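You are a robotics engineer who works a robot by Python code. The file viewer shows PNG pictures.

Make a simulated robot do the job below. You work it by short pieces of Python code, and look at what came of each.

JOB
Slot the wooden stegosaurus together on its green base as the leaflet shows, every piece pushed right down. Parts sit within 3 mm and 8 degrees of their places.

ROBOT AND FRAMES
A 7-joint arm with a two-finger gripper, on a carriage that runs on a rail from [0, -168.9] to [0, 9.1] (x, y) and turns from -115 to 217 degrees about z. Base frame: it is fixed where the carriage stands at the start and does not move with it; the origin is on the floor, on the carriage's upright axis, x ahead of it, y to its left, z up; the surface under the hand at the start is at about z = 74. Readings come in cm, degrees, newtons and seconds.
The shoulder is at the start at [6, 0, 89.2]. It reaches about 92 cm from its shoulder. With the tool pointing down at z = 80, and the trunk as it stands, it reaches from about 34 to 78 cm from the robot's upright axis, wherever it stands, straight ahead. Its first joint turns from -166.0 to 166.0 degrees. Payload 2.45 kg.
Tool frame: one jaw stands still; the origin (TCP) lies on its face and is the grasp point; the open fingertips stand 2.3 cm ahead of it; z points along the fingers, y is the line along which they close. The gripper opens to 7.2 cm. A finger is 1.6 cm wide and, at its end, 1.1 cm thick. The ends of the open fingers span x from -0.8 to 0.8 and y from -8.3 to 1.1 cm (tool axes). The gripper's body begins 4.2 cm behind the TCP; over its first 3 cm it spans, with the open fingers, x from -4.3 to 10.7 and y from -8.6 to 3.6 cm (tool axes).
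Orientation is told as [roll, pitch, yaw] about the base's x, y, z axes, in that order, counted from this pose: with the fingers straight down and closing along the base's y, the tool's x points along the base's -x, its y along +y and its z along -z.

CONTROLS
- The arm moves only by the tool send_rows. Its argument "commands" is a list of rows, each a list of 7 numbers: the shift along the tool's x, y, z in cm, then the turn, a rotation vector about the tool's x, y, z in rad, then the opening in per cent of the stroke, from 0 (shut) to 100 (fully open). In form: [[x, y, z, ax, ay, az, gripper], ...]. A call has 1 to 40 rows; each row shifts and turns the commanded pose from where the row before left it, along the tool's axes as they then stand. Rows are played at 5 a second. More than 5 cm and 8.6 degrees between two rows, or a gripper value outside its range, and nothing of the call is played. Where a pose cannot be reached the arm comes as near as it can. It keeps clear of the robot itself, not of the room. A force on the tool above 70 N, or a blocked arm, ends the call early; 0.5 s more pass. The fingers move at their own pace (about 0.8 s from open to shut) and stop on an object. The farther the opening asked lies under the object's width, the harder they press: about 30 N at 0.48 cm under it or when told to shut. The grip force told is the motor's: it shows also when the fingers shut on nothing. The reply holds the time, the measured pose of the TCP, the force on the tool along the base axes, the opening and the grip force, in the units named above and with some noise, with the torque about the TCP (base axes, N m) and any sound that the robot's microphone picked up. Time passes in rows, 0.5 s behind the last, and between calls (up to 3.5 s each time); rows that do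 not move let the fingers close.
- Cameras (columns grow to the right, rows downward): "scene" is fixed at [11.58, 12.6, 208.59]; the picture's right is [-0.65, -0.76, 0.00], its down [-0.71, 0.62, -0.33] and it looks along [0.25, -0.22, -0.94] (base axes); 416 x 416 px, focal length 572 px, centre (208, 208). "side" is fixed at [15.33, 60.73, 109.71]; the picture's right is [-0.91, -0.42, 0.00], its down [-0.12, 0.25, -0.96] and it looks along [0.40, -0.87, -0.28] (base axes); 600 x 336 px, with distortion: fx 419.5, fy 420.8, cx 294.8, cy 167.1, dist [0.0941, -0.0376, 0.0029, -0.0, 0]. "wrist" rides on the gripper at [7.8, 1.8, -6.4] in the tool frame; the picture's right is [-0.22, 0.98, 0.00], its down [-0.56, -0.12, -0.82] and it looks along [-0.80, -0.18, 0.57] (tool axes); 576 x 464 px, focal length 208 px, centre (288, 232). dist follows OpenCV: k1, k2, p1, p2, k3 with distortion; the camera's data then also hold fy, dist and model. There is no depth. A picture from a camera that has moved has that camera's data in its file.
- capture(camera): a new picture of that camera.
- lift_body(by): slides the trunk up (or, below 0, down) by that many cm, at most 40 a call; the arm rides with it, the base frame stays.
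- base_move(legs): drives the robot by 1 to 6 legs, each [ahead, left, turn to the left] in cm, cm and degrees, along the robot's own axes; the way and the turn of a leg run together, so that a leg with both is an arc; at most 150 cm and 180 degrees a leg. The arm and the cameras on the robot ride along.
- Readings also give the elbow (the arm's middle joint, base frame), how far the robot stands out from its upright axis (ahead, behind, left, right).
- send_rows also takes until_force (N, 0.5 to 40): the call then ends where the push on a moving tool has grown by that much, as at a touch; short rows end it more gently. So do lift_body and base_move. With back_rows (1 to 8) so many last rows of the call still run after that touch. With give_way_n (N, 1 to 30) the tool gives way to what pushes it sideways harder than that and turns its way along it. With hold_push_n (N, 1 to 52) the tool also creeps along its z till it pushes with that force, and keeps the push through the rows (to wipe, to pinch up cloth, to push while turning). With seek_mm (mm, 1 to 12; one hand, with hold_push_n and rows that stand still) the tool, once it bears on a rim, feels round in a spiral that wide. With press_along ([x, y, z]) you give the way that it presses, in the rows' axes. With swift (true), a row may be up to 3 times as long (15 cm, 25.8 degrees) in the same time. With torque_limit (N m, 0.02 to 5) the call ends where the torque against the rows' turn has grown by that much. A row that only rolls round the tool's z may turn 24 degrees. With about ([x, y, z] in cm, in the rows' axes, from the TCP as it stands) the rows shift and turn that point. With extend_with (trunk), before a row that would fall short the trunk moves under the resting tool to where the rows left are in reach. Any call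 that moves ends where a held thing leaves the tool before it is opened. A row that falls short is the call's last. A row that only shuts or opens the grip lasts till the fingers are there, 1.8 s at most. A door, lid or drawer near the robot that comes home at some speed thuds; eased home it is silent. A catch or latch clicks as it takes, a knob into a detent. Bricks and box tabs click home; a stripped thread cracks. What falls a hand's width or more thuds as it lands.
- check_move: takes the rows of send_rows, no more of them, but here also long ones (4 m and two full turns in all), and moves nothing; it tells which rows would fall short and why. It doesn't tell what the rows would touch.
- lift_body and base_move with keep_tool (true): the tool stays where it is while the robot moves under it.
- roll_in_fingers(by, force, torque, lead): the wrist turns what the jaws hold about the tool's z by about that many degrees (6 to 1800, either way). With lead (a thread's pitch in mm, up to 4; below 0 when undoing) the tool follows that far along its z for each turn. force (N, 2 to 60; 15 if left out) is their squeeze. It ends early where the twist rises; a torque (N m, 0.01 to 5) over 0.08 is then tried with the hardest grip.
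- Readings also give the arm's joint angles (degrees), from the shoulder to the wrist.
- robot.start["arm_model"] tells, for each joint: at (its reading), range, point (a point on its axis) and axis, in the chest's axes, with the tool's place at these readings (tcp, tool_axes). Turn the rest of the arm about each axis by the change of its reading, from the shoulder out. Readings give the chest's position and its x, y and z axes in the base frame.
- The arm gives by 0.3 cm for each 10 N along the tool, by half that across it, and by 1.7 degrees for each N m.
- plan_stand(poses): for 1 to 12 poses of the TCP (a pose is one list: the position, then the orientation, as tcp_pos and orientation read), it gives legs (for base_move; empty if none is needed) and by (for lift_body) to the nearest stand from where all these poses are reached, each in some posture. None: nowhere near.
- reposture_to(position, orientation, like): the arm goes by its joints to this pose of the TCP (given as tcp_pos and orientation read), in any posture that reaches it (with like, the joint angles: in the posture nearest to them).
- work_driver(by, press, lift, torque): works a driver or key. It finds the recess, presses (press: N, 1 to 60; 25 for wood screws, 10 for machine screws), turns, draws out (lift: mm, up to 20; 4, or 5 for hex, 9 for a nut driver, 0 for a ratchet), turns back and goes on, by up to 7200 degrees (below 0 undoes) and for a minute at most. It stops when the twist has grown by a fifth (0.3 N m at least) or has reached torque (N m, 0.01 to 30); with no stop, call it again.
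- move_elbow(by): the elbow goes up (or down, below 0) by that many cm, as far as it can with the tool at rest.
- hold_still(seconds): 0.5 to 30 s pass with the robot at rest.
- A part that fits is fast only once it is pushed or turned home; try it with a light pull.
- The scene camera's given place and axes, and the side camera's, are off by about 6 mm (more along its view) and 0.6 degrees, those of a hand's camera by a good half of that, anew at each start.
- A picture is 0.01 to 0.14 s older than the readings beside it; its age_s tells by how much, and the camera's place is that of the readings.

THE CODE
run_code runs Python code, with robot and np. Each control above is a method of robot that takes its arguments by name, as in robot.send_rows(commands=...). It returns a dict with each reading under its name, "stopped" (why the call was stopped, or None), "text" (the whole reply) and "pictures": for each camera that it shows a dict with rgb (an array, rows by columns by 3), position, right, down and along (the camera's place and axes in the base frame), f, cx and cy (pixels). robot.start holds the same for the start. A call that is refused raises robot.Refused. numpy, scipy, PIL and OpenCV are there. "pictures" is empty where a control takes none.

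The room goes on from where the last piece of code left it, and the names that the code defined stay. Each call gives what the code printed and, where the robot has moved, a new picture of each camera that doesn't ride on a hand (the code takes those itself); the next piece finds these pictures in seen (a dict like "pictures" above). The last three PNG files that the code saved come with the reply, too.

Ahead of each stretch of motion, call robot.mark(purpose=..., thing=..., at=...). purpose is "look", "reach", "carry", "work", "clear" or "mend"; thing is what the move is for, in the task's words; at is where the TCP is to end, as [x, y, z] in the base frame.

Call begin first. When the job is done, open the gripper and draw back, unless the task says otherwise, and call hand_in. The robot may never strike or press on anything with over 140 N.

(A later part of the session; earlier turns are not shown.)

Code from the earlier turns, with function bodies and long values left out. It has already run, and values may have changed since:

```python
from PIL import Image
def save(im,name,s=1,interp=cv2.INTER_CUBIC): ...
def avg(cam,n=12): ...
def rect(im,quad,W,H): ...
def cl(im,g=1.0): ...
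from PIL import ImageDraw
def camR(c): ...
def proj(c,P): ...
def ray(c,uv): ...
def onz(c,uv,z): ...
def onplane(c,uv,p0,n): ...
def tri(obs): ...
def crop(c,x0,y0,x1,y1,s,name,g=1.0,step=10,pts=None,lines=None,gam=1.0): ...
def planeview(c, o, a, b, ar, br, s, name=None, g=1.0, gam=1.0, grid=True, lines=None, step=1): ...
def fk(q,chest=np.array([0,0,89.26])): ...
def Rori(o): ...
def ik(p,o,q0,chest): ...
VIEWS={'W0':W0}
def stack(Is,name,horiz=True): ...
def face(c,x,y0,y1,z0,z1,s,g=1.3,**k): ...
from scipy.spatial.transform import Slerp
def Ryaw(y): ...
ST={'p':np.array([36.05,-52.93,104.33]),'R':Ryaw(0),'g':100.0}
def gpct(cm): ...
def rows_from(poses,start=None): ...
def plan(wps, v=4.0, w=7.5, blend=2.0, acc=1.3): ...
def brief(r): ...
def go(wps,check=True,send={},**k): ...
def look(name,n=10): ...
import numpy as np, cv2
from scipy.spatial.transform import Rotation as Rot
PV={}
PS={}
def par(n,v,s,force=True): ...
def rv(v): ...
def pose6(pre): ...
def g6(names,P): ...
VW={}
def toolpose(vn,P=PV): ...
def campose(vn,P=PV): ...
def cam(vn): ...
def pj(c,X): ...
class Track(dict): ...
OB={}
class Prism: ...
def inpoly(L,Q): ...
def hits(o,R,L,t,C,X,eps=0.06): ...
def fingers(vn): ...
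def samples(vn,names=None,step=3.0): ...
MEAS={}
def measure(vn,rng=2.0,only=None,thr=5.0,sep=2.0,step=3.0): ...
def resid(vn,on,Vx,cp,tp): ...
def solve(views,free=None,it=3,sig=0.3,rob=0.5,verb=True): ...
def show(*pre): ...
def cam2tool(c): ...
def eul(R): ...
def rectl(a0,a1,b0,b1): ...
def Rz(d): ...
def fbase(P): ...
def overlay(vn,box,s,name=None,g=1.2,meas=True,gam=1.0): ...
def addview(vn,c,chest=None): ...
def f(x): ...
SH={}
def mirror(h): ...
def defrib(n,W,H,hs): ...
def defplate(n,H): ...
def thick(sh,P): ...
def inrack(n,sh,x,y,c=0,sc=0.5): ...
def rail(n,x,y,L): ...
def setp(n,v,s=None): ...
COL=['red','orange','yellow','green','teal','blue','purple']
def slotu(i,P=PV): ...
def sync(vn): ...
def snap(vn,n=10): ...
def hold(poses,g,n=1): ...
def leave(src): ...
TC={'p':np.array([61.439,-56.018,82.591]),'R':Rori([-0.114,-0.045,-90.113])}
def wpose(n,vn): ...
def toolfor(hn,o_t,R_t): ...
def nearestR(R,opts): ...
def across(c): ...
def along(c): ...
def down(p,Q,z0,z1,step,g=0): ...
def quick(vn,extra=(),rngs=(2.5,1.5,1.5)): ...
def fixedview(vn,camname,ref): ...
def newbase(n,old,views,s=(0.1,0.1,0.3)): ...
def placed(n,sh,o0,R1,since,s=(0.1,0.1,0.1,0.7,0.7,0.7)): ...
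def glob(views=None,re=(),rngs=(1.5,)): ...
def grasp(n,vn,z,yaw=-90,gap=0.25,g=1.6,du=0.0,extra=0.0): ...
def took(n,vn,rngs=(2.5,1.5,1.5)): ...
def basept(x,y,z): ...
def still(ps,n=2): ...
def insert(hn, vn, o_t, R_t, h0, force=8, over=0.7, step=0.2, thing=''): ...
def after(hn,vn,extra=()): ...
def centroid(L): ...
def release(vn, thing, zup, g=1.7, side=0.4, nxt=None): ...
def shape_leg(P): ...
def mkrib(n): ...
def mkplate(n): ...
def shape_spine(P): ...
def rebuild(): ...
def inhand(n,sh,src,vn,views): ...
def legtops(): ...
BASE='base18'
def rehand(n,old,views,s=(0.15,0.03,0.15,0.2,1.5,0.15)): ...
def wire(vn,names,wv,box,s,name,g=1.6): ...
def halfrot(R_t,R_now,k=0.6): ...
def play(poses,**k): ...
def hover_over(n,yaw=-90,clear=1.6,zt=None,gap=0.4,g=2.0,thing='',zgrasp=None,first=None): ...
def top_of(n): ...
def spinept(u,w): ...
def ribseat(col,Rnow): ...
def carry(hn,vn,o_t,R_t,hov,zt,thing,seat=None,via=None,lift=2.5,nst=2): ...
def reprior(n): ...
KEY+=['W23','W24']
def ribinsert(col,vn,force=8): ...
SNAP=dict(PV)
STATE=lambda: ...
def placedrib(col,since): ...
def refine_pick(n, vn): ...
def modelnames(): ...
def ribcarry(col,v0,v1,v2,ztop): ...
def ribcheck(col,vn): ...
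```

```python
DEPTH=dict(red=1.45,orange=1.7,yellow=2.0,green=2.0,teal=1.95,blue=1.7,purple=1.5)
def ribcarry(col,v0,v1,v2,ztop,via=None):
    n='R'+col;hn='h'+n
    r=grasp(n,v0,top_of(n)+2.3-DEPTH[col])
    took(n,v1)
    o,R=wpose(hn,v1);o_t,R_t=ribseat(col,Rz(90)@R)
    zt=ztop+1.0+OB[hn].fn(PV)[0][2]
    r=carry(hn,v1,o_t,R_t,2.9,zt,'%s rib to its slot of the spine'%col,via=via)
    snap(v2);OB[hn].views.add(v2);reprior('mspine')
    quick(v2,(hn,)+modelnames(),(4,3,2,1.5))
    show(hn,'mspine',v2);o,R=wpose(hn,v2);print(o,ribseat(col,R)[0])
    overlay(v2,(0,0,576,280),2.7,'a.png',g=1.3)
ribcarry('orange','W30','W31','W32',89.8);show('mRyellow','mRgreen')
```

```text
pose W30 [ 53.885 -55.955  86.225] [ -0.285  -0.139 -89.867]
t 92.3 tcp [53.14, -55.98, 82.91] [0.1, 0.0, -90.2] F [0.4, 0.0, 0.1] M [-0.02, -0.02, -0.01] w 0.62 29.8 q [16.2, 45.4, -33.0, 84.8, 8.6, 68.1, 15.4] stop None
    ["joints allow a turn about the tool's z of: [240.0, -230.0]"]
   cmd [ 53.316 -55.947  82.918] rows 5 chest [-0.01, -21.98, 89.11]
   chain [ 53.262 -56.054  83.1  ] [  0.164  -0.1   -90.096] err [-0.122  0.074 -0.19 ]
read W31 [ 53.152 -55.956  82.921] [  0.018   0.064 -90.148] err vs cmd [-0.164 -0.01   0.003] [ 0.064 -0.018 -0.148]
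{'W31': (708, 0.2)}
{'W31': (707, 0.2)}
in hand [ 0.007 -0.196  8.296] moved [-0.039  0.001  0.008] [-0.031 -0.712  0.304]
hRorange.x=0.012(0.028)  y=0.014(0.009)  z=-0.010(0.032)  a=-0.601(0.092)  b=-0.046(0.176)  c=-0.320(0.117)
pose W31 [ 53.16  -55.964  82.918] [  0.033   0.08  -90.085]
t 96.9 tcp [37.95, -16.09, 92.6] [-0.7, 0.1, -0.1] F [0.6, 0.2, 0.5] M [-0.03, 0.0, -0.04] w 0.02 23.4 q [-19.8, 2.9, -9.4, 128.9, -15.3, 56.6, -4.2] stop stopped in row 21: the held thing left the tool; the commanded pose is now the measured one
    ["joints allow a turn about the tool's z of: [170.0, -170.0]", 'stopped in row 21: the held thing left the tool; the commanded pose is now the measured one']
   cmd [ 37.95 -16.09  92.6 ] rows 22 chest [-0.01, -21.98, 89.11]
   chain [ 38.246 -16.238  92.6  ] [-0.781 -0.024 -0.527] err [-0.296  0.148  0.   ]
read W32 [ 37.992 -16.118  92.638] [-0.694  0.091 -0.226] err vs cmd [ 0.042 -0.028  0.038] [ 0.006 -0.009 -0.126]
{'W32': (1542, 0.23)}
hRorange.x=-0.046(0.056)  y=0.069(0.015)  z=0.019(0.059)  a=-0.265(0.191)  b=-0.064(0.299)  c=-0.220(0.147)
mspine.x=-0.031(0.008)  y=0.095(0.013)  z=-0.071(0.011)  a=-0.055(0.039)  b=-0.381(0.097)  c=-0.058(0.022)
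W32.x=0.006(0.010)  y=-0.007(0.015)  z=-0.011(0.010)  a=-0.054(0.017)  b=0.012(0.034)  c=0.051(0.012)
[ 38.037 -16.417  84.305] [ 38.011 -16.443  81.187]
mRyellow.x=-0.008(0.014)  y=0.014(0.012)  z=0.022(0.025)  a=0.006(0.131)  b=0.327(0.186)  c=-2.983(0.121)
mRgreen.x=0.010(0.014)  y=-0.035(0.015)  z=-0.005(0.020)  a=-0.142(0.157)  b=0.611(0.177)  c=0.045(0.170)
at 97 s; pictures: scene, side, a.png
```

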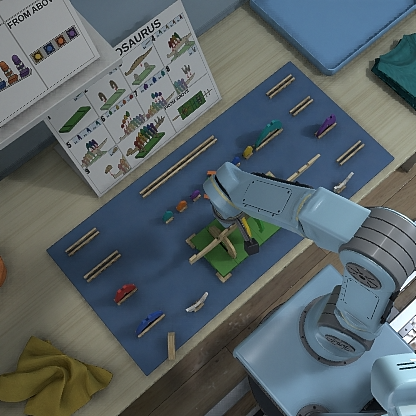

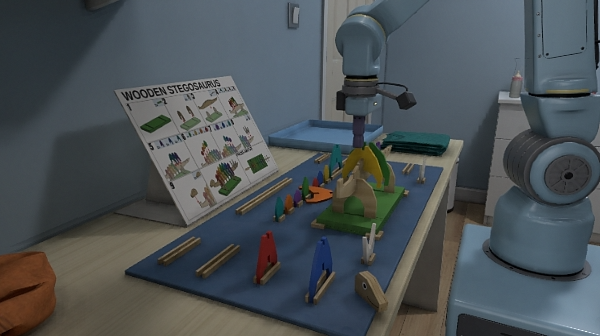

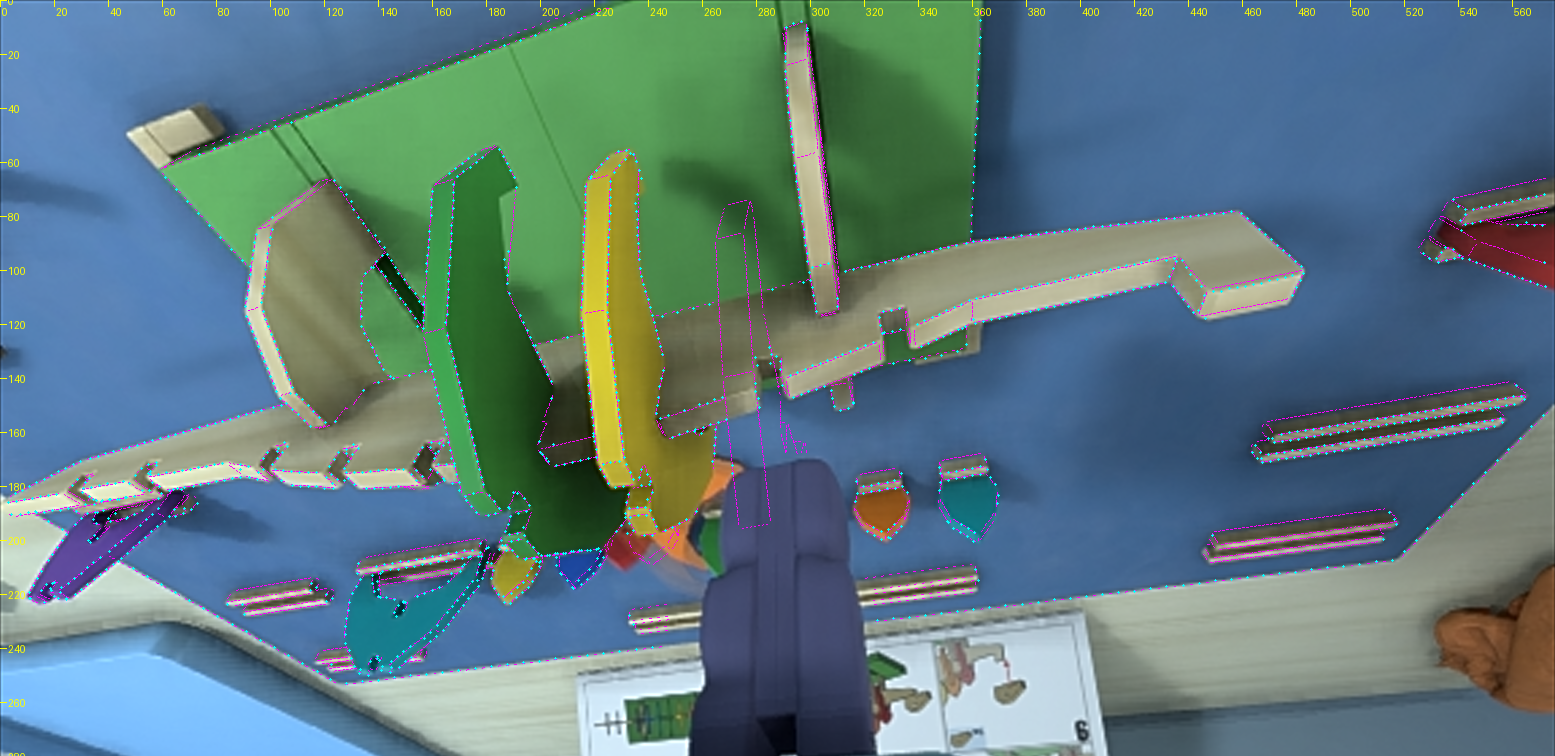

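```python
OB['hRorange'].views.discard('W32')
c=avg('wrist');c['read']=VIEWS['W32']['read'];VIEWS['W32b']=c
print(robot.capture(camera='wrist')['text'],c['position'])
crop(c,120,100,400,280,5,'a.png',1.3)
fixedview('D32','side','D1');fixedview('S32','scene','S1')
crop(cam('D32'),260,130,420,240,9,'b.png',1.7);crop(cam('S32'),150,130,330,290,7,'c.png',1.3);
print(ST['r']['text'])
```

```text
taken [ 30.23 -14.24  98.98]
time: 96.9
tcp_pos: [37.95, -16.09, 92.6]
orientation: [-0.7, 0.1, -0.1]
ft_force: [0.6, 0.2, 0.5]
moment: [-0.03, 0.0, -0.04]
gripper_width: 0.02
finger_force: 23.4
joint angles: [-19.8, 2.9, -9.4, 128.9, -15.3, 56.6, -4.2]
elbow: [11.82, -20.77, 129.42]
joints allow a turn about the tool's z of: [170.0, -170.0]
trunk travel left (down, up): [-37.4, 21.6]
robot x, y, heading: [-0.04, -21.79, -0.0]
stands out: [43.7, 22.8, 52.1, 167.9]
chest position: [-0.01, -21.98, 89.11]
chest axes: [[1.0, 0.0, 0.0], [0.0, 1.0, 0.0], [0.0, 0.0, 1.0]]
stopped in row 21: the held thing left the tool; the commanded pose is now the measured one
at 98 s; pictures: a.png, b.png, c.png
```

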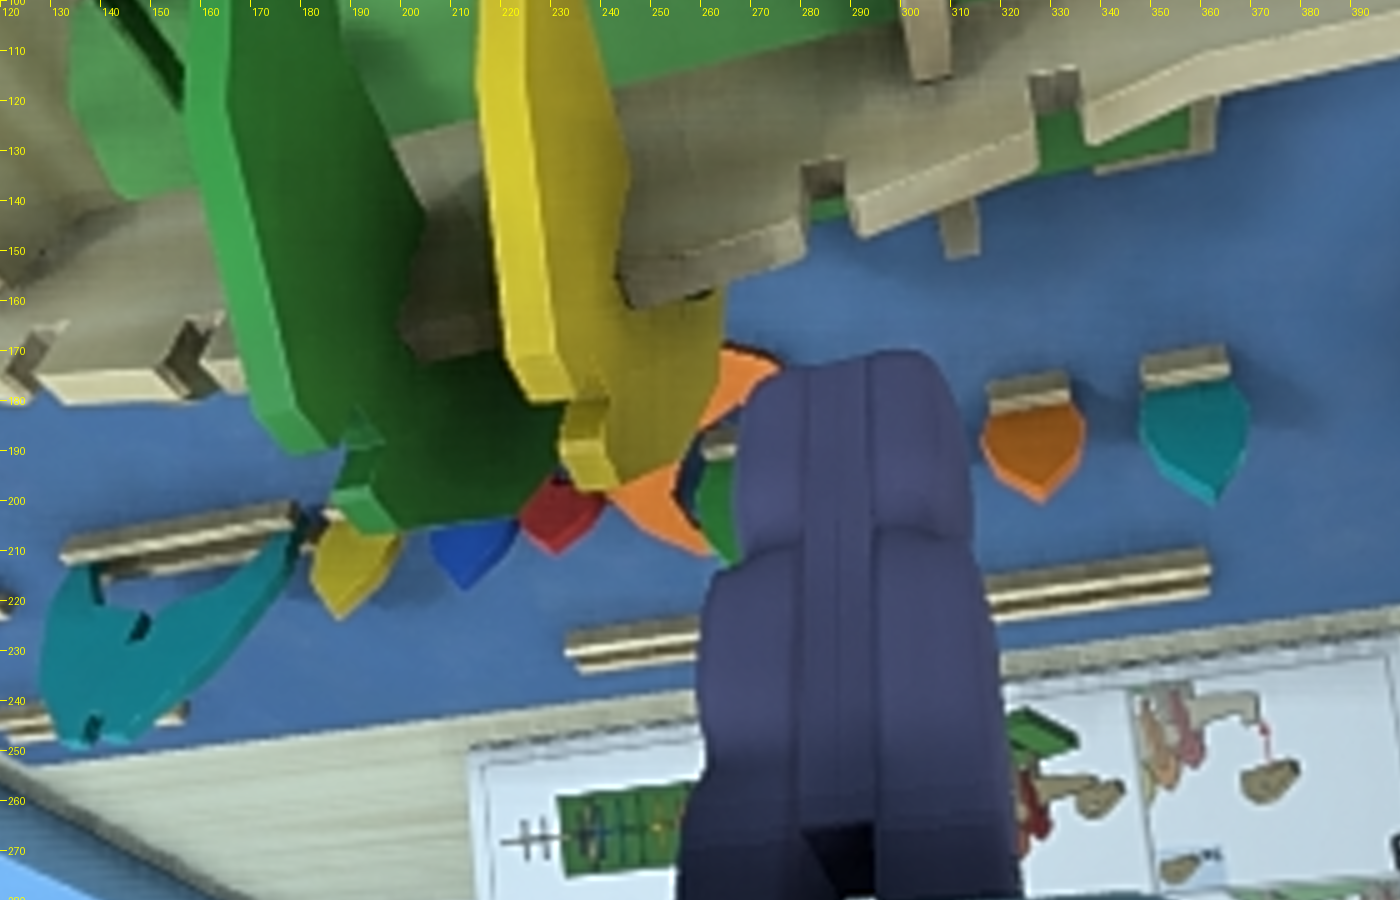

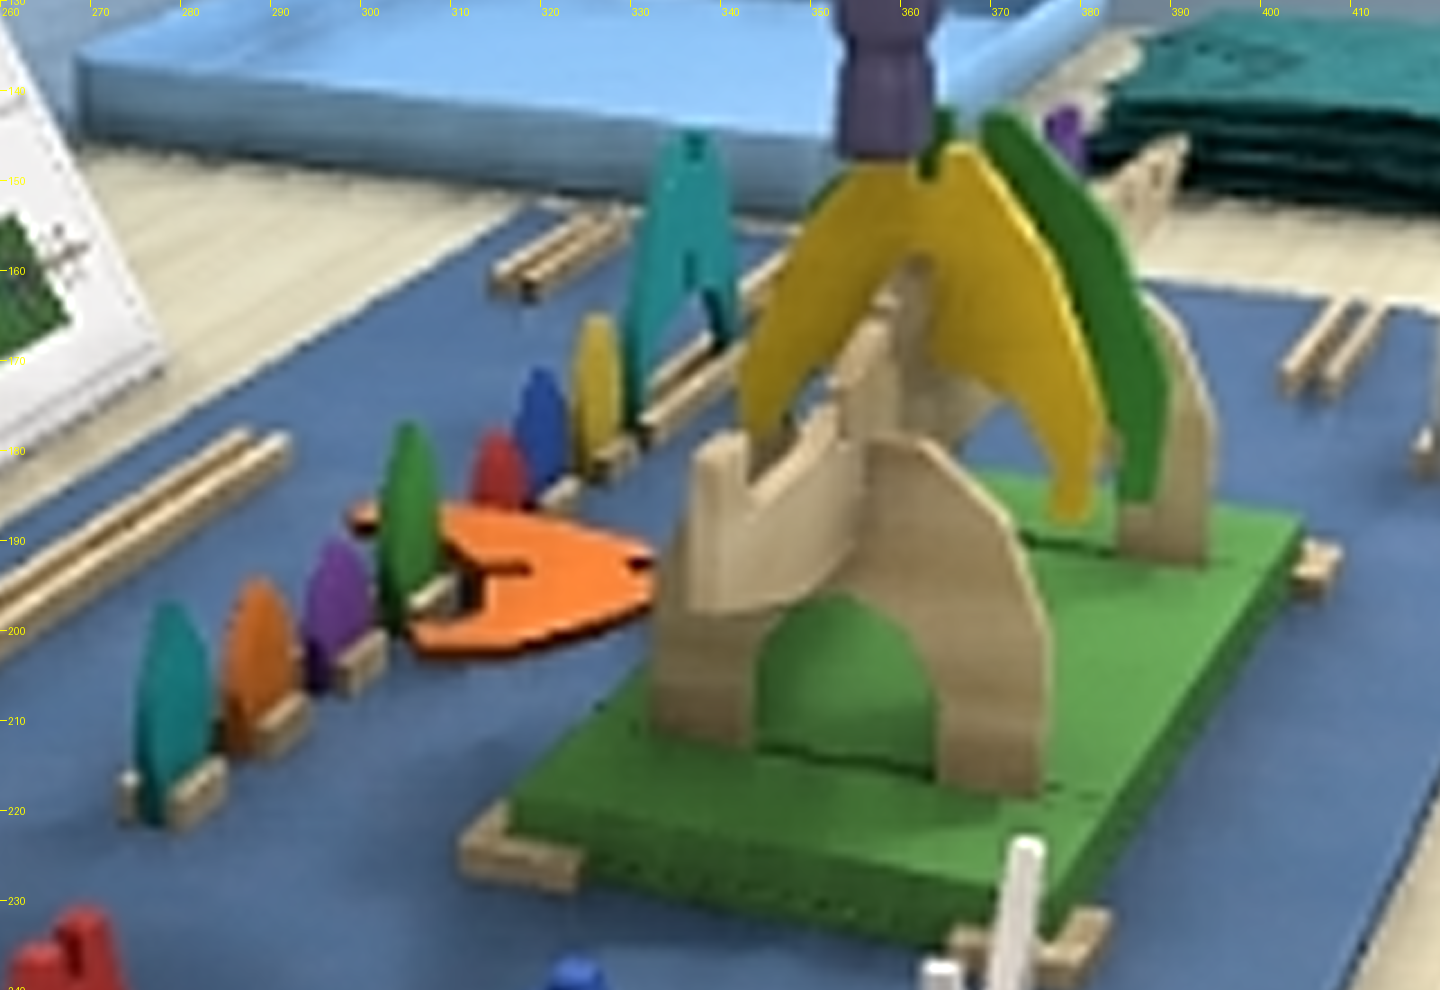

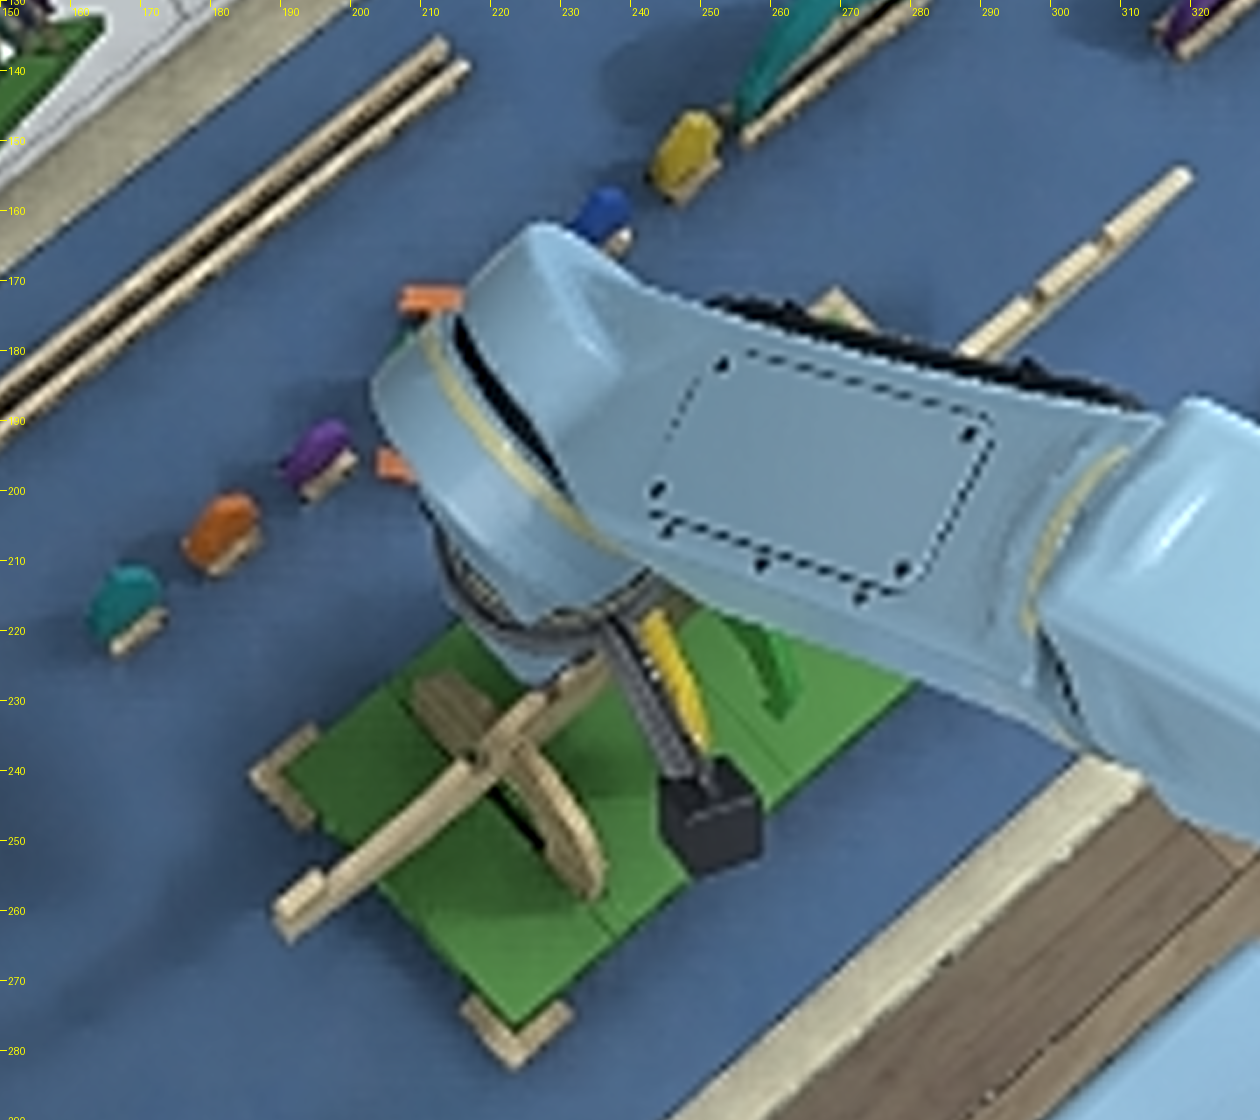

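```python
ST0=dict(ST);sync('W31');o,R=wpose('hRorange','W31');o_t,R_t=ribseat('orange',Rz(90)@R)
p,Q=toolfor('hRorange',o_t+[0,0,2.9],R_t);p0=ST['p'].copy();zt=90.8+8.296;d=(p-p0)*[1,1,0];d/=np.linalg.norm(d)
wp=[(p0+[0,0,2.5],None,0,1),(np.array([*(p0+d*1.5)[:2],zt]),None,0,min(6,zt-p0[2]-2.5)),(np.array([p[0],p[1],zt]),Q,0,min(3,(zt-p[2])*0.45)),(p,Q,0)]
ps=plan(wp);ST.update(ST0)
from scipy.spatial import cKDTree
def cloud(n,P=PV,step=0.25):
    o,R,L,t=OB[n].fn(P);A=np.concatenate([np.asarray(l,float) for l in L]);pts=[]
    for l in L:
        a=np.asarray(l,float);b=np.roll(a,-1,0)
        for x,y in zip(a,b): pts+=list(x+(y-x)*np.linspace(0,1,max(2,int(np.linalg.norm(y-x)/step)+1))[:,None])
    G=np.stack(np.meshgrid(np.arange(A[:,0].min(),A[:,0].max(),step*1.6),np.arange(A[:,1].min(),A[:,1].max(),step*1.6)),-1).reshape(-1,2)
    pts=np.r_[np.array(pts),G[inpoly(L,G)]]
    return np.concatenate([np.c_[pts,np.full(len(pts),s*t/2)] for s in(-1,1)])@R.T+o
H=cloud('hRorange');trees={n:cKDTree(cloud(n)) for n in('mRgreen','mRyellow','mspine','mlegL','Rteal')}
for i in range(len(ps)):
    a=ps[i-1] if i else (p0,ps[0][1],0);b=ps[i];m={n:9e9 for n in trees}
    for t in np.linspace(0,1,8):
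        X=H@Slerp([0,1],Rot.from_matrix([a[1],b[1]]))(t).as_matrix().T+a[0]*(1-t)+b[0]*t
        for n in trees: m[n]=min(m[n],trees[n].query(X)[0].min())
    print(i+1,b[0],round(eul(b[1])[2],1),{k:round(float(v),1) for k,v in m.items() if v<4})
```

```text
pose W31 [ 53.16  -55.964  82.918] [  0.033   0.08  -90.085]
1 [ 53.16  -55.964  83.683] -90.1 {}
2 [ 53.143 -55.921  85.721] -90.1 {}
3 [ 53.019 -55.596  89.017] -90.1 {}
4 [ 52.866 -55.196  92.916] -90.1 {}
5 [ 52.481 -54.187  96.656] -88.6 {}
6 [ 51.402 -51.364  98.9  ] -82.5 {}
7 [ 50.195 -48.204  99.096] -75.2 {}
8 [ 48.995 -45.064  99.096] -67.8 {}
9 [ 47.796 -41.924  99.096] -60.5 {}
10 [ 46.596 -38.784  99.096] -53.1 {}
11 [ 45.396 -35.644  99.096] -45.8 {}
12 [ 44.197 -32.504  99.096] -38.4 {}
13 [ 42.997 -29.364  99.096] -31.1 {}
14 [ 41.798 -26.224  99.096] -23.7 {'mRgreen': 2.0, 'mspine': 3.6}
15 [ 40.598 -23.084  99.096] -16.4 {'mRgreen': 1.1, 'mRyellow': 2.5, 'mspine': 3.5}
16 [ 39.398 -19.945  99.096] -9.0 {'mRgreen': 1.1, 'mRyellow': 1.3, 'mspine': 3.5}
17 [ 38.218 -16.856  98.377] -1.8 {'mRgreen': 2.9, 'mRyellow': 1.4, 'mspine': 3.9}
18 [ 37.976 -16.221  95.216] -0.3 {'mRyellow': 2.4, 'mspine': 2.7, 'mlegL': 3.4}
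19 [ 37.976 -16.221  93.177] -0.3 {'mRyellow': 2.4, 'mspine': 1.0, 'mlegL': 1.8}
20 [ 37.976 -16.221  92.412] -0.3 {'mRyellow': 2.4, 'mspine': 0.3, 'mlegL': 1.4}
at 98 s; pictures: none, as the robot has not moved
```

```python
VW['W32b']=dict(VW['W32']);VW['W32b']['c']=VIEWS['W32b']
cw,cd,cs=cam('W32b'),cam('D32'),cam('S32')
f1=tri([(cs,(207,172.5)),(cd,(298.7,187))]);f2=tri([(cs,(203.6,196)),(cd,(305.5,199.5)),(cw,(276,174))]);print(f1,f2)
print(onz(cd,(333,191.5),75.3),onz(cd,(329.5,192.3),75.4),onz(cd,(319,193),75.8))
f1=f1[0];f2=f2[0];m=(f1+f2)/2;u=(f1-f2)/np.linalg.norm(f1-f2);tp=onz(cd,(329.5,192.3),75.4);w=tp-m;w-=u*(w@u);print(np.linalg.norm(f1-f2),np.linalg.norm(w));w/=np.linalg.norm(w)
n=np.cross(u,w);print(u,w,n)
if n[2]<0: u=-u;n=-n
placed('fall','sRorange',m-n*0.29,np.c_[u,w,n],{'W32b','D32','S32'},s=(0.4,0.4,0.4,6,6,6))
for v in('D32','S32'):
    for nn in('hRorange',): OB[nn].views.discard(v)
for rng in(3,2,1.5,1.5):
    for v in('W32b','D32'): measure(v,rng,only=['fall'])
    for v in('W32b','D32'): MEAS[v]={k:x for k,x in MEAS[v].items() if k=='fall'}
    solve(['W32b','D32'],free=lambda n:n.startswith('fall.'),rob=rng/3)
show('fall');o,R,L,t=OB['fall'].fn(PV);print(o,R)
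overlay('D32',(280,165,345,215),20,'b.png',g=1.7);overlay('W32b',(220,150,300,225),12,'a.png')
def topview(names,box,s,name,extra=None):
    x0,x1,y0,y1=box;I=Image.new('RGB',(int((y1-y0)*s),int((x1-x0)*s)),(40,60,100));d=ImageDraw.Draw(I)
    T=lambda P:[((y1-p[1])*s,(x1-p[0])*s) for p in P]
    for x in range(int(x0),int(x1)+1): d.line(T([(x,y0),(x,y1)]),fill=(60,80,120));d.text(T([(x,y1)])[0],str(x))
    for y in range(int(y0),int(y1)+1): d.line(T([(x0,y),(x1,y)]),fill=(60,80,120));d.text(T([(x1,y)])[0],str(y))
    for n in names:
        V=OB[n].local()
        for i,j in OB[n].E: d.line(T(V[[i,j]]),fill=(255,160,60) if n.startswith('fall') else (220,220,220))
    for Ls in (extra or []): d.line(T(Ls),fill=(255,0,255))
    I.save(name)
topview([n for n in OB if OB[n].on('W32b') and not OB[n].tool],(36,58,-36,-12),50,'c.png');print(OB['fall'].local()[24:])
```

```text
(array([ 54.526, -24.291,  76.807]), [array([0.1, 0. ]), array([-0.1, -0. ])]) (array([ 50.541, -20.45 ,  74.982]), [array([ 2.3, -0.2]), array([2. , 2.7]), array([4.3, 6.3])])
[ 47.509 -28.789  75.3  ] [ 47.972 -27.64   75.4  ] [ 49.637 -25.093  75.8  ]
5.828031735605065 6.984758157413647
[ 0.684 -0.659  0.313] [-0.672 -0.736 -0.08 ] [ 0.283 -0.156 -0.946]
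{'W32b': (8, 0.21), 'D32': (11, 0.33)}
{'W32b': (9, 0.2), 'D32': (13, 0.15)}
{'W32b': (6, 0.24), 'D32': (11, 0.23)}
{'W32b': (5, 0.04), 'D32': (13, 0.12)}
fall.x=0.060(0.152)  y=0.290(0.082)  z=0.222(0.141)  a=3.655(1.277)  b=4.664(1.932)  c=-4.046(2.582)
[ 52.675 -22.126  75.842] [[-0.657 -0.729 -0.195]
 [ 0.723 -0.682  0.112]
 [-0.214 -0.068  0.974]]
[[ 49.39  -24.659  75.768]
 [ 50.318 -23.791  75.854]
 [ 50.344 -23.631  75.841]
 [ 49.676 -22.128  75.535]
 [ 50.593 -19.861  75.459]
 [ 50.402 -19.651  75.397]
 [ 48.604 -21.054  75.197]
 [ 47.11  -23.89   75.223]
 [ 46.291 -26.557  75.365]
 [ 46.716 -27.025  75.504]
 [ 46.876 -27.011  75.534]
 [ 47.432 -26.49   75.586]
 [ 47.88  -26.983  75.732]
 [ 47.323 -27.504  75.68 ]
 [ 47.296 -27.664  75.693]
 [ 47.722 -28.132  75.832]
 [ 50.406 -27.521  76.3  ]
 [ 53.313 -26.241  76.735]
 [ 54.837 -24.537  76.845]
 [ 54.646 -24.326  76.783]
 [ 52.346 -25.069  76.407]
 [ 50.924 -24.27   76.031]
 [ 50.765 -24.284  76.001]
 [ 49.838 -25.151  75.914]]
at 98 s; pictures: b.png, a.png, c.png
```

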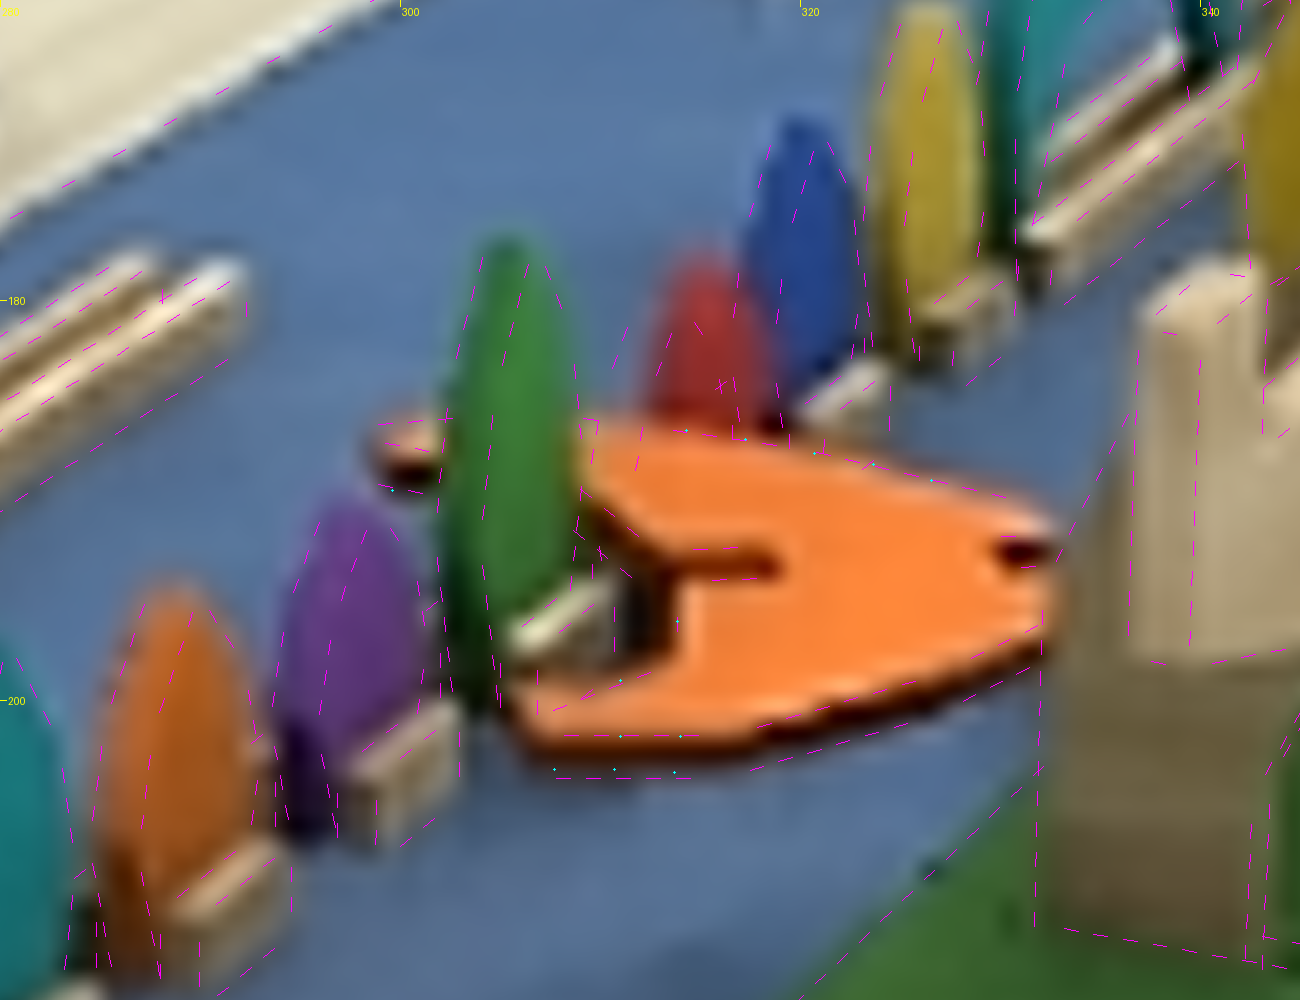

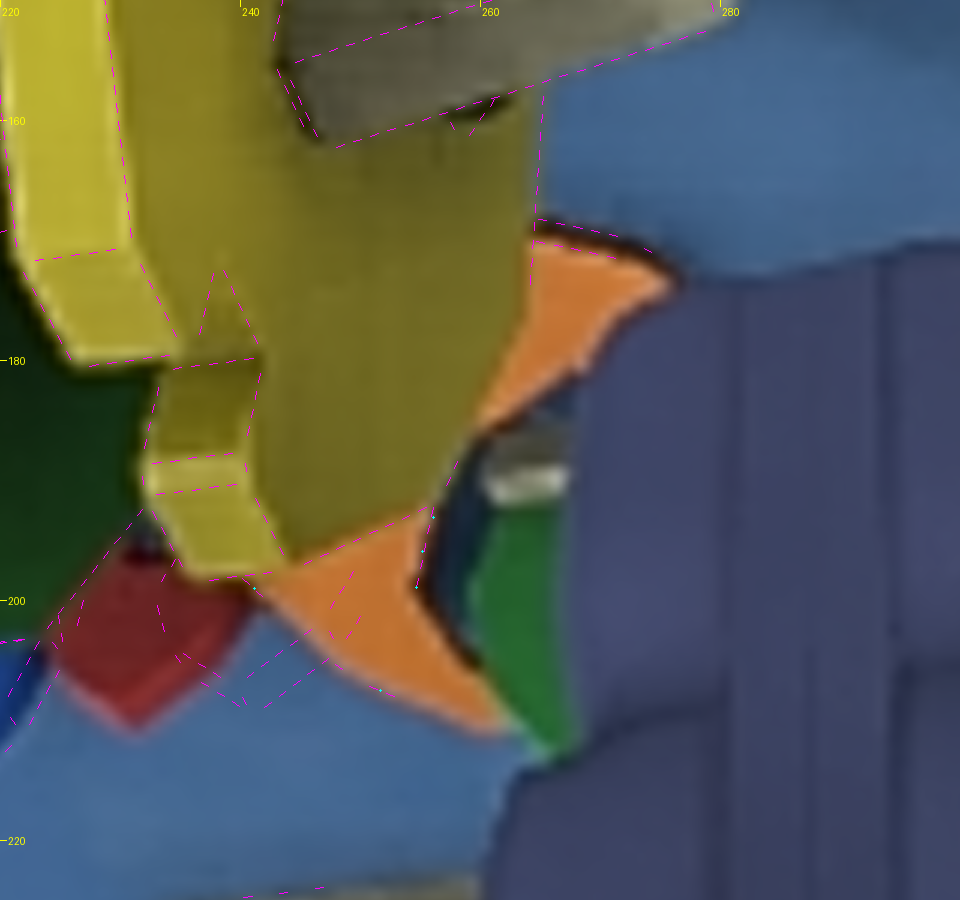

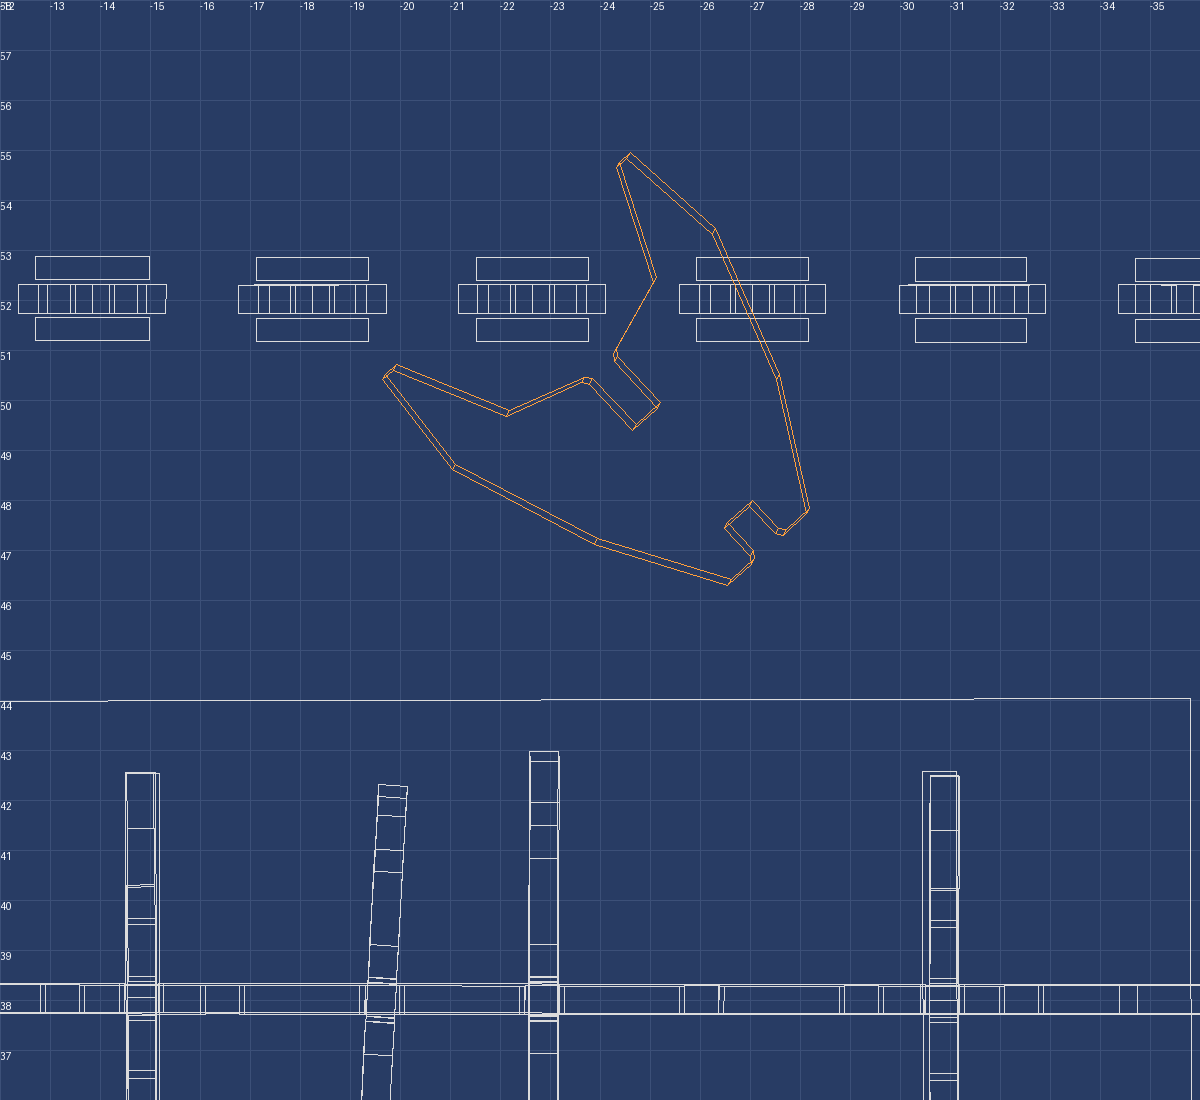

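```python
def boxpts(lo,hi,st=0.35):
    g=[np.linspace(a,b,max(2,int((b-a)/st)+1)) for a,b in zip(lo,hi)];P=np.stack(np.meshgrid(*g),-1).reshape(-1,3)
    m=np.zeros(len(P),bool)
    for k in range(3): m|=np.isclose(P[:,k],lo[k])|np.isclose(P[:,k],hi[k])
    return P[m]
def sph(c,r,n=300):
    v=np.random.RandomState(0).randn(n,3);return np.array(c)+r*v/np.linalg.norm(v,axis=1)[:,None]
def cyl(r,z0,z1):
    a,z=np.meshgrid(np.linspace(0,6.283,40),np.arange(z0,z1,0.7));return np.c_[r*np.cos(a).ravel(),r*np.sin(a).ravel(),z.ravel()]
def hand(w):
    return dict(fix=np.r_[boxpts((-.8,0,.2),(.8,1.15,2.3),.2),boxpts((-.8,0,-4.2),(.8,1.55,.2),.25)],
      mov=np.r_[boxpts((-.8,-w-1.15,.2),(.8,-w,2.3),.2),boxpts((-.8,-w-1.55,-4.2),(.8,-w,.2),.25)],
      body=boxpts((-4.3,-8.6,-8.2),(3.0,3.6,-4.2),.5),
      cam=np.r_[sph((8.5,1.9,-6.9),2.5),sph((6,1.4,-8.5),1.4,100)],wrist=np.r_[cyl(5,-16,-8),cyl(7,-22,-16)])
def clearance(p,Q,w,names,held=None):
    T={n:cKDTree(cloud(n)) for n in names};out={}
    parts=hand(w)
    if held: parts['held']=cloud(held)
    for k,P in parts.items():
        X=P@Q.T+p;ds={n:T[n].query(X)[0].min() for n in T};n=min(ds,key=ds.get);out[k]=(n,round(float(ds[n]),2),round(float(X[:,2].min()),2))
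    return out
def armgrasp(n,tau=0.0,s0=0.35,dz=0.15):
    o,R,L,t=OB[n].fn(PV);u,w,nn=R.T;S=lambda k:PV['sRorange.'+k]
    a=np.array([S('b3u'),0]);b=np.array([S('b2u'),S('b2w')]);e=(b-a)/np.linalg.norm(b-a)
    c=np.array([S('W'),S('o1w')]);d=np.array([S('o2u'),S('o2w')]);e2=(d-c)/np.linalg.norm(d-c);em=(e+e2)/np.linalg.norm(e+e2)
    q=b-e*(0.8+0.1)
    W3=lambda v:-u*v[0]+w*v[1]
    s=W3(em);out=W3([em[1],-em[0]]);z=-(nn*np.cos(np.radians(tau))+s*np.sin(np.radians(tau)));y=-out;x=np.cross(y,z)
    Q=np.c_[x,y,z];p=o+W3(q)-z*(2.3-t/2-dz);return p,Q
p,Q=armgrasp('fall');print(p,eul(Q))
setp('Pred.y',-28.6,0.6)
near=['mspine','mlegL','mlegR','mRgreen','mRyellow','Pgreen','Pred','Pblue','rPgreen','rPred','Ppurple']
for tau in(0,-5,-8):
    p,Q=armgrasp('fall',tau);print(tau,eul(Q),clearance(p,Q,2.1,near))
```

```text
[ 52.884 -24.619  78.083] [-10.009  -8.333  20.826]
0 [-10.009  -8.333  20.826] {'fix': ('Pgreen', 0.02, 75.53), 'mov': ('rPred', 0.62, 76.09), 'body': ('Pgreen', 1.75, 81.12), 'cam': ('mRgreen', 0.04, 80.75), 'wrist': ('mRgreen', 3.75, 85.05)}
-5 [-9.92  -3.408 19.956] {'fix': ('Pgreen', 0.04, 75.59), 'mov': ('rPred', 0.63, 76.15), 'body': ('Pgreen', 1.76, 81.43), 'cam': ('mRgreen', 0.15, 81.56), 'wrist': ('mRgreen', 4.63, 85.35)}
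-8 [-9.902 -0.453 19.44 ] {'fix': ('Pgreen', 0.04, 75.63), 'mov': ('rPred', 0.65, 76.19), 'body': ('Pgreen', 1.81, 81.6), 'cam': ('mRgreen', 0.07, 82.01), 'wrist': ('mRgreen', 5.17, 85.42)}
at 98 s; pictures: none, as the robot has not moved
```

```python
sync('W32');ST['g']=0;TC['p']=ST['p'].copy();TC['R']=ST['R'].copy()
def safego(wps,nst=1,send={},**k):
    ps=still(plan(wps,**k),nst);c=robot.check_move(commands=rows_from(ps))['text']
    if c!='every row is in reach': print('CHECK',c);return None
    return play(ps,**send)
robot.mark(purpose='mend',thing='fallen orange rib',at=[53.3,-24.6,78.2])
Qh=Rori([-8,8,20])
r=safego([(ST['p']+[1,0,2],None,None,1.5),([53.8,-24.2,92],Qh,gpct(2.2),4),([53.6,-24.4,84.2],Qh,None)],v=3,acc=0.9)
snap('W33');fixedview('S33','scene','S1');fixedview('D33','side','D1')
overlay('W33',(100,0,460,230),4.2,'a.png',g=1.3,meas=False);
```

```text
pose W32 [ 37.998 -16.124  92.628] [-0.748  0.103 -0.175]
t 100.4 tcp [53.53, -24.58, 84.23] [-8.0, 7.8, 19.8] F [1.6, 0.2, 0.8] M [0.02, -0.01, 0.02] w 2.06 0.1 q [-8.6, 30.3, -10.6, 105.7, -21.8, 57.4, -32.0] stop None
    ["joints allow a turn about the tool's z of: [330.0, -160.0]"]
   cmd [ 53.6 -24.4  84.2] rows 13 chest [-0.02, -21.98, 89.12]
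   chain [ 53.6 -24.4  84.2] [-8.  8. 20.] err [-0.07 -0.18  0.03]
read W33 [ 53.528 -24.541  84.165] [-7.991  7.812 19.786] err vs cmd [-0.072 -0.141 -0.035] [ 0.072 -0.174 -0.216]
at 100 s; pictures: scene, side, a.png
```

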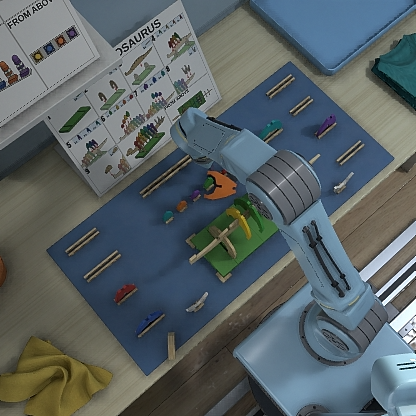

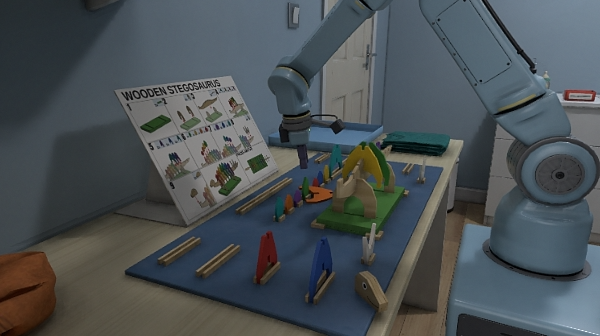

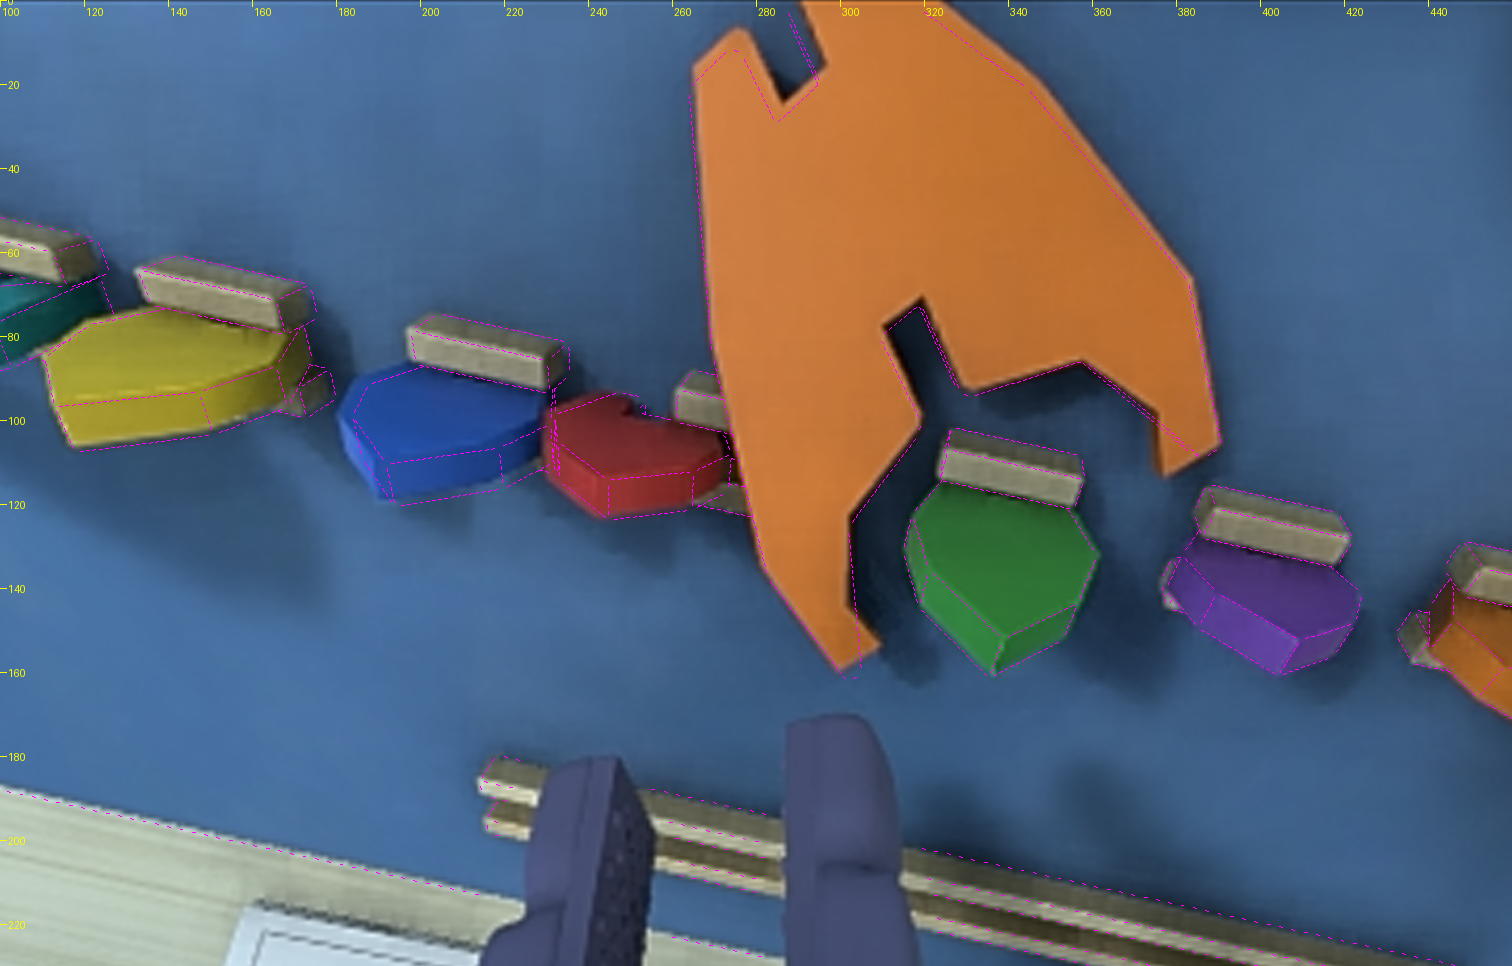

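```python
def mkrib(n):
    def f(P):
        s=P['g.sw']/2;L=lambda k:P[n+'.'+k];cw=P['g.cw'];cd=P['g.cd']
        return [mirror([(s,L('hs')),(s,L('b1')+cd),(s+cw,L('b1')),(L('b2u'),L('b2w')),(L('b3u'),L('b3w')),(L('b4u'),0.),(L('o0u'),0.),(L('W'),L('o1w')),(L('o2u'),L('o2w')),(L('o3u'),L('H')),(s+cw,L('H')),(s,L('H')-cd),(s,L('H')-L('d'))])]
    SH[n]=f
for k in COL:
    n='sR'+k;par(n+'.b3u',PV[n+'.o0u']-0.72,0.2);par(n+'.b3w',0.8 if k!='green' else 1.0,0.3);par(n+'.b4u',PV[n+'.o0u']-0.8,0.15);mkrib(n)
rebuild();MEAS.clear()
def moved(n,new,since,dy=0):
    OB[n].views={v for v in VW if OB[n].on(v) and v not in since}
    o=inrack(new,OB[n].sh,PV[n+'.x'],PV[n+'.y']+dy);o.gone={v for v in VW if v not in since};PS[new+'.c']=2.0;return o
late={'W32','W32b','D32','S32','W33','S33','D33'}
setp('Pred.y',-27.08,0.1);moved('Pred','P2red',late,-1.5);moved('Pblue','P2blue',late,-0.2)
reprior('fall')
quick('W33',('fall','P2red','P2blue'),(5,4,3,2))
keep={k:PV[k] for k in STATE()}
for k in STATE(): PV[k]=SNAP.get(k,PV[k])
KEY.append('W33')
def remeasure(vn,rng=1.5):
    measure(vn,rng)
    if vn not in KEY0:
        for o in list(MEAS[vn]):
            if o[0]=='m' and o!='mat' or o.startswith('base'): MEAS[vn].pop(o)
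KEY0=KEY[:KEY.index('W24')+1]
for rng in(2.5,1.5):
    for vn in KEY: remeasure(vn,rng)
    solve(KEY,rob=rng/3,it=2)
SNAP.update({k:PV[k] for k in STATE()})
for k,a in keep.items(): PV[k]=a
show('fall','sRorange','P2red','P2blue','Pgreen','W33');o,R,L,t=OB['fall'].fn(PV);print(o,R,OB['fall'].local()[:,2].min())
overlay('W33',(170,0,420,180),5.5,'a.png',g=1.3);
```

```text
{'W33': (1179, 0.28)}
{'W0': (911, 0.22), 'W1': (767, 0.23), 'W2': (451, 0.23), 'W3': (762, 0.2), 'S1': (441, 0.17), 'D1': (612, 0.22), 'W4': (819, 0.23), 'W5': (958, 0.2), 'W12': (916, 0.18), 'W13': (856, 0.21), 'W14': (1134, 0.23), 'W16': (777, 0.2), 'W17': (768, 0.24), 'W18': (946, 0.25), 'W22': (860, 0.18), 'W23': (952, 0.17), 'W24': (1604, 0.22), 'W26': (620, 0.23), 'W30': (666, 0.2), 'W33': (1181, 0.24)}
{'W0': (947, 0.21), 'W1': (806, 0.23), 'W2': (449, 0.22), 'W3': (781, 0.19), 'S1': (495, 0.18), 'D1': (642, 0.22), 'W4': (828, 0.23), 'W5': (981, 0.2), 'W12': (917, 0.17), 'W13': (850, 0.22), 'W14': (1150, 0.22), 'W16': (779, 0.19), 'W17': (759, 0.24), 'W18': (941, 0.24), 'W22': (848, 0.17), 'W23': (948, 0.16), 'W24': (1614, 0.21), 'W26': (616, 0.23), 'W30': (664, 0.19), 'W33': (1179, 0.22)}
fall.x=0.032(0.017)  y=0.224(0.016)  z=0.192(0.048)  a=3.058(0.485)  b=5.787(0.617)  c=-5.812(0.169)
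sRorange.W=3.595(0.007)  H=7.688(0.010)  hs=4.114(0.013)  b1=2.718(0.011)  b2u=2.017(0.022)  b2w=2.188(0.017)  b3u=2.717(0.021)  o0u=3.392(0.009)  o1w=2.275(0.023)  o2u=2.508(0.018)  o2w=5.299(0.038)  o3u=1.090(0.006)  d=0.888(0.008)  b3w=0.778(0.036)  b4u=2.592(0.022)
P2red.x=52.072(0.019)  y=-28.781(0.018)  c=-0.079(0.549)  b=-0.261(0.328)
P2blue.x=52.015(0.025)  y=-31.643(0.022)  c=0.123(0.579)  b=0.057(0.369)
Pgreen.x=52.015(0.016)  y=-22.634(0.014)  c=-0.180(0.223)  b=0.001(0.143)
W33.x=0.023(0.017)  y=0.026(0.018)  z=0.005(0.012)  a=0.011(0.025)  b=-0.032(0.039)  c=0.096(0.020)
[ 52.647 -22.192  75.812] [[-0.639 -0.75  -0.171]
 [ 0.74  -0.66   0.128]
 [-0.209 -0.045  0.977]] 74.67913954417449
at 100 s; pictures: a.png
```

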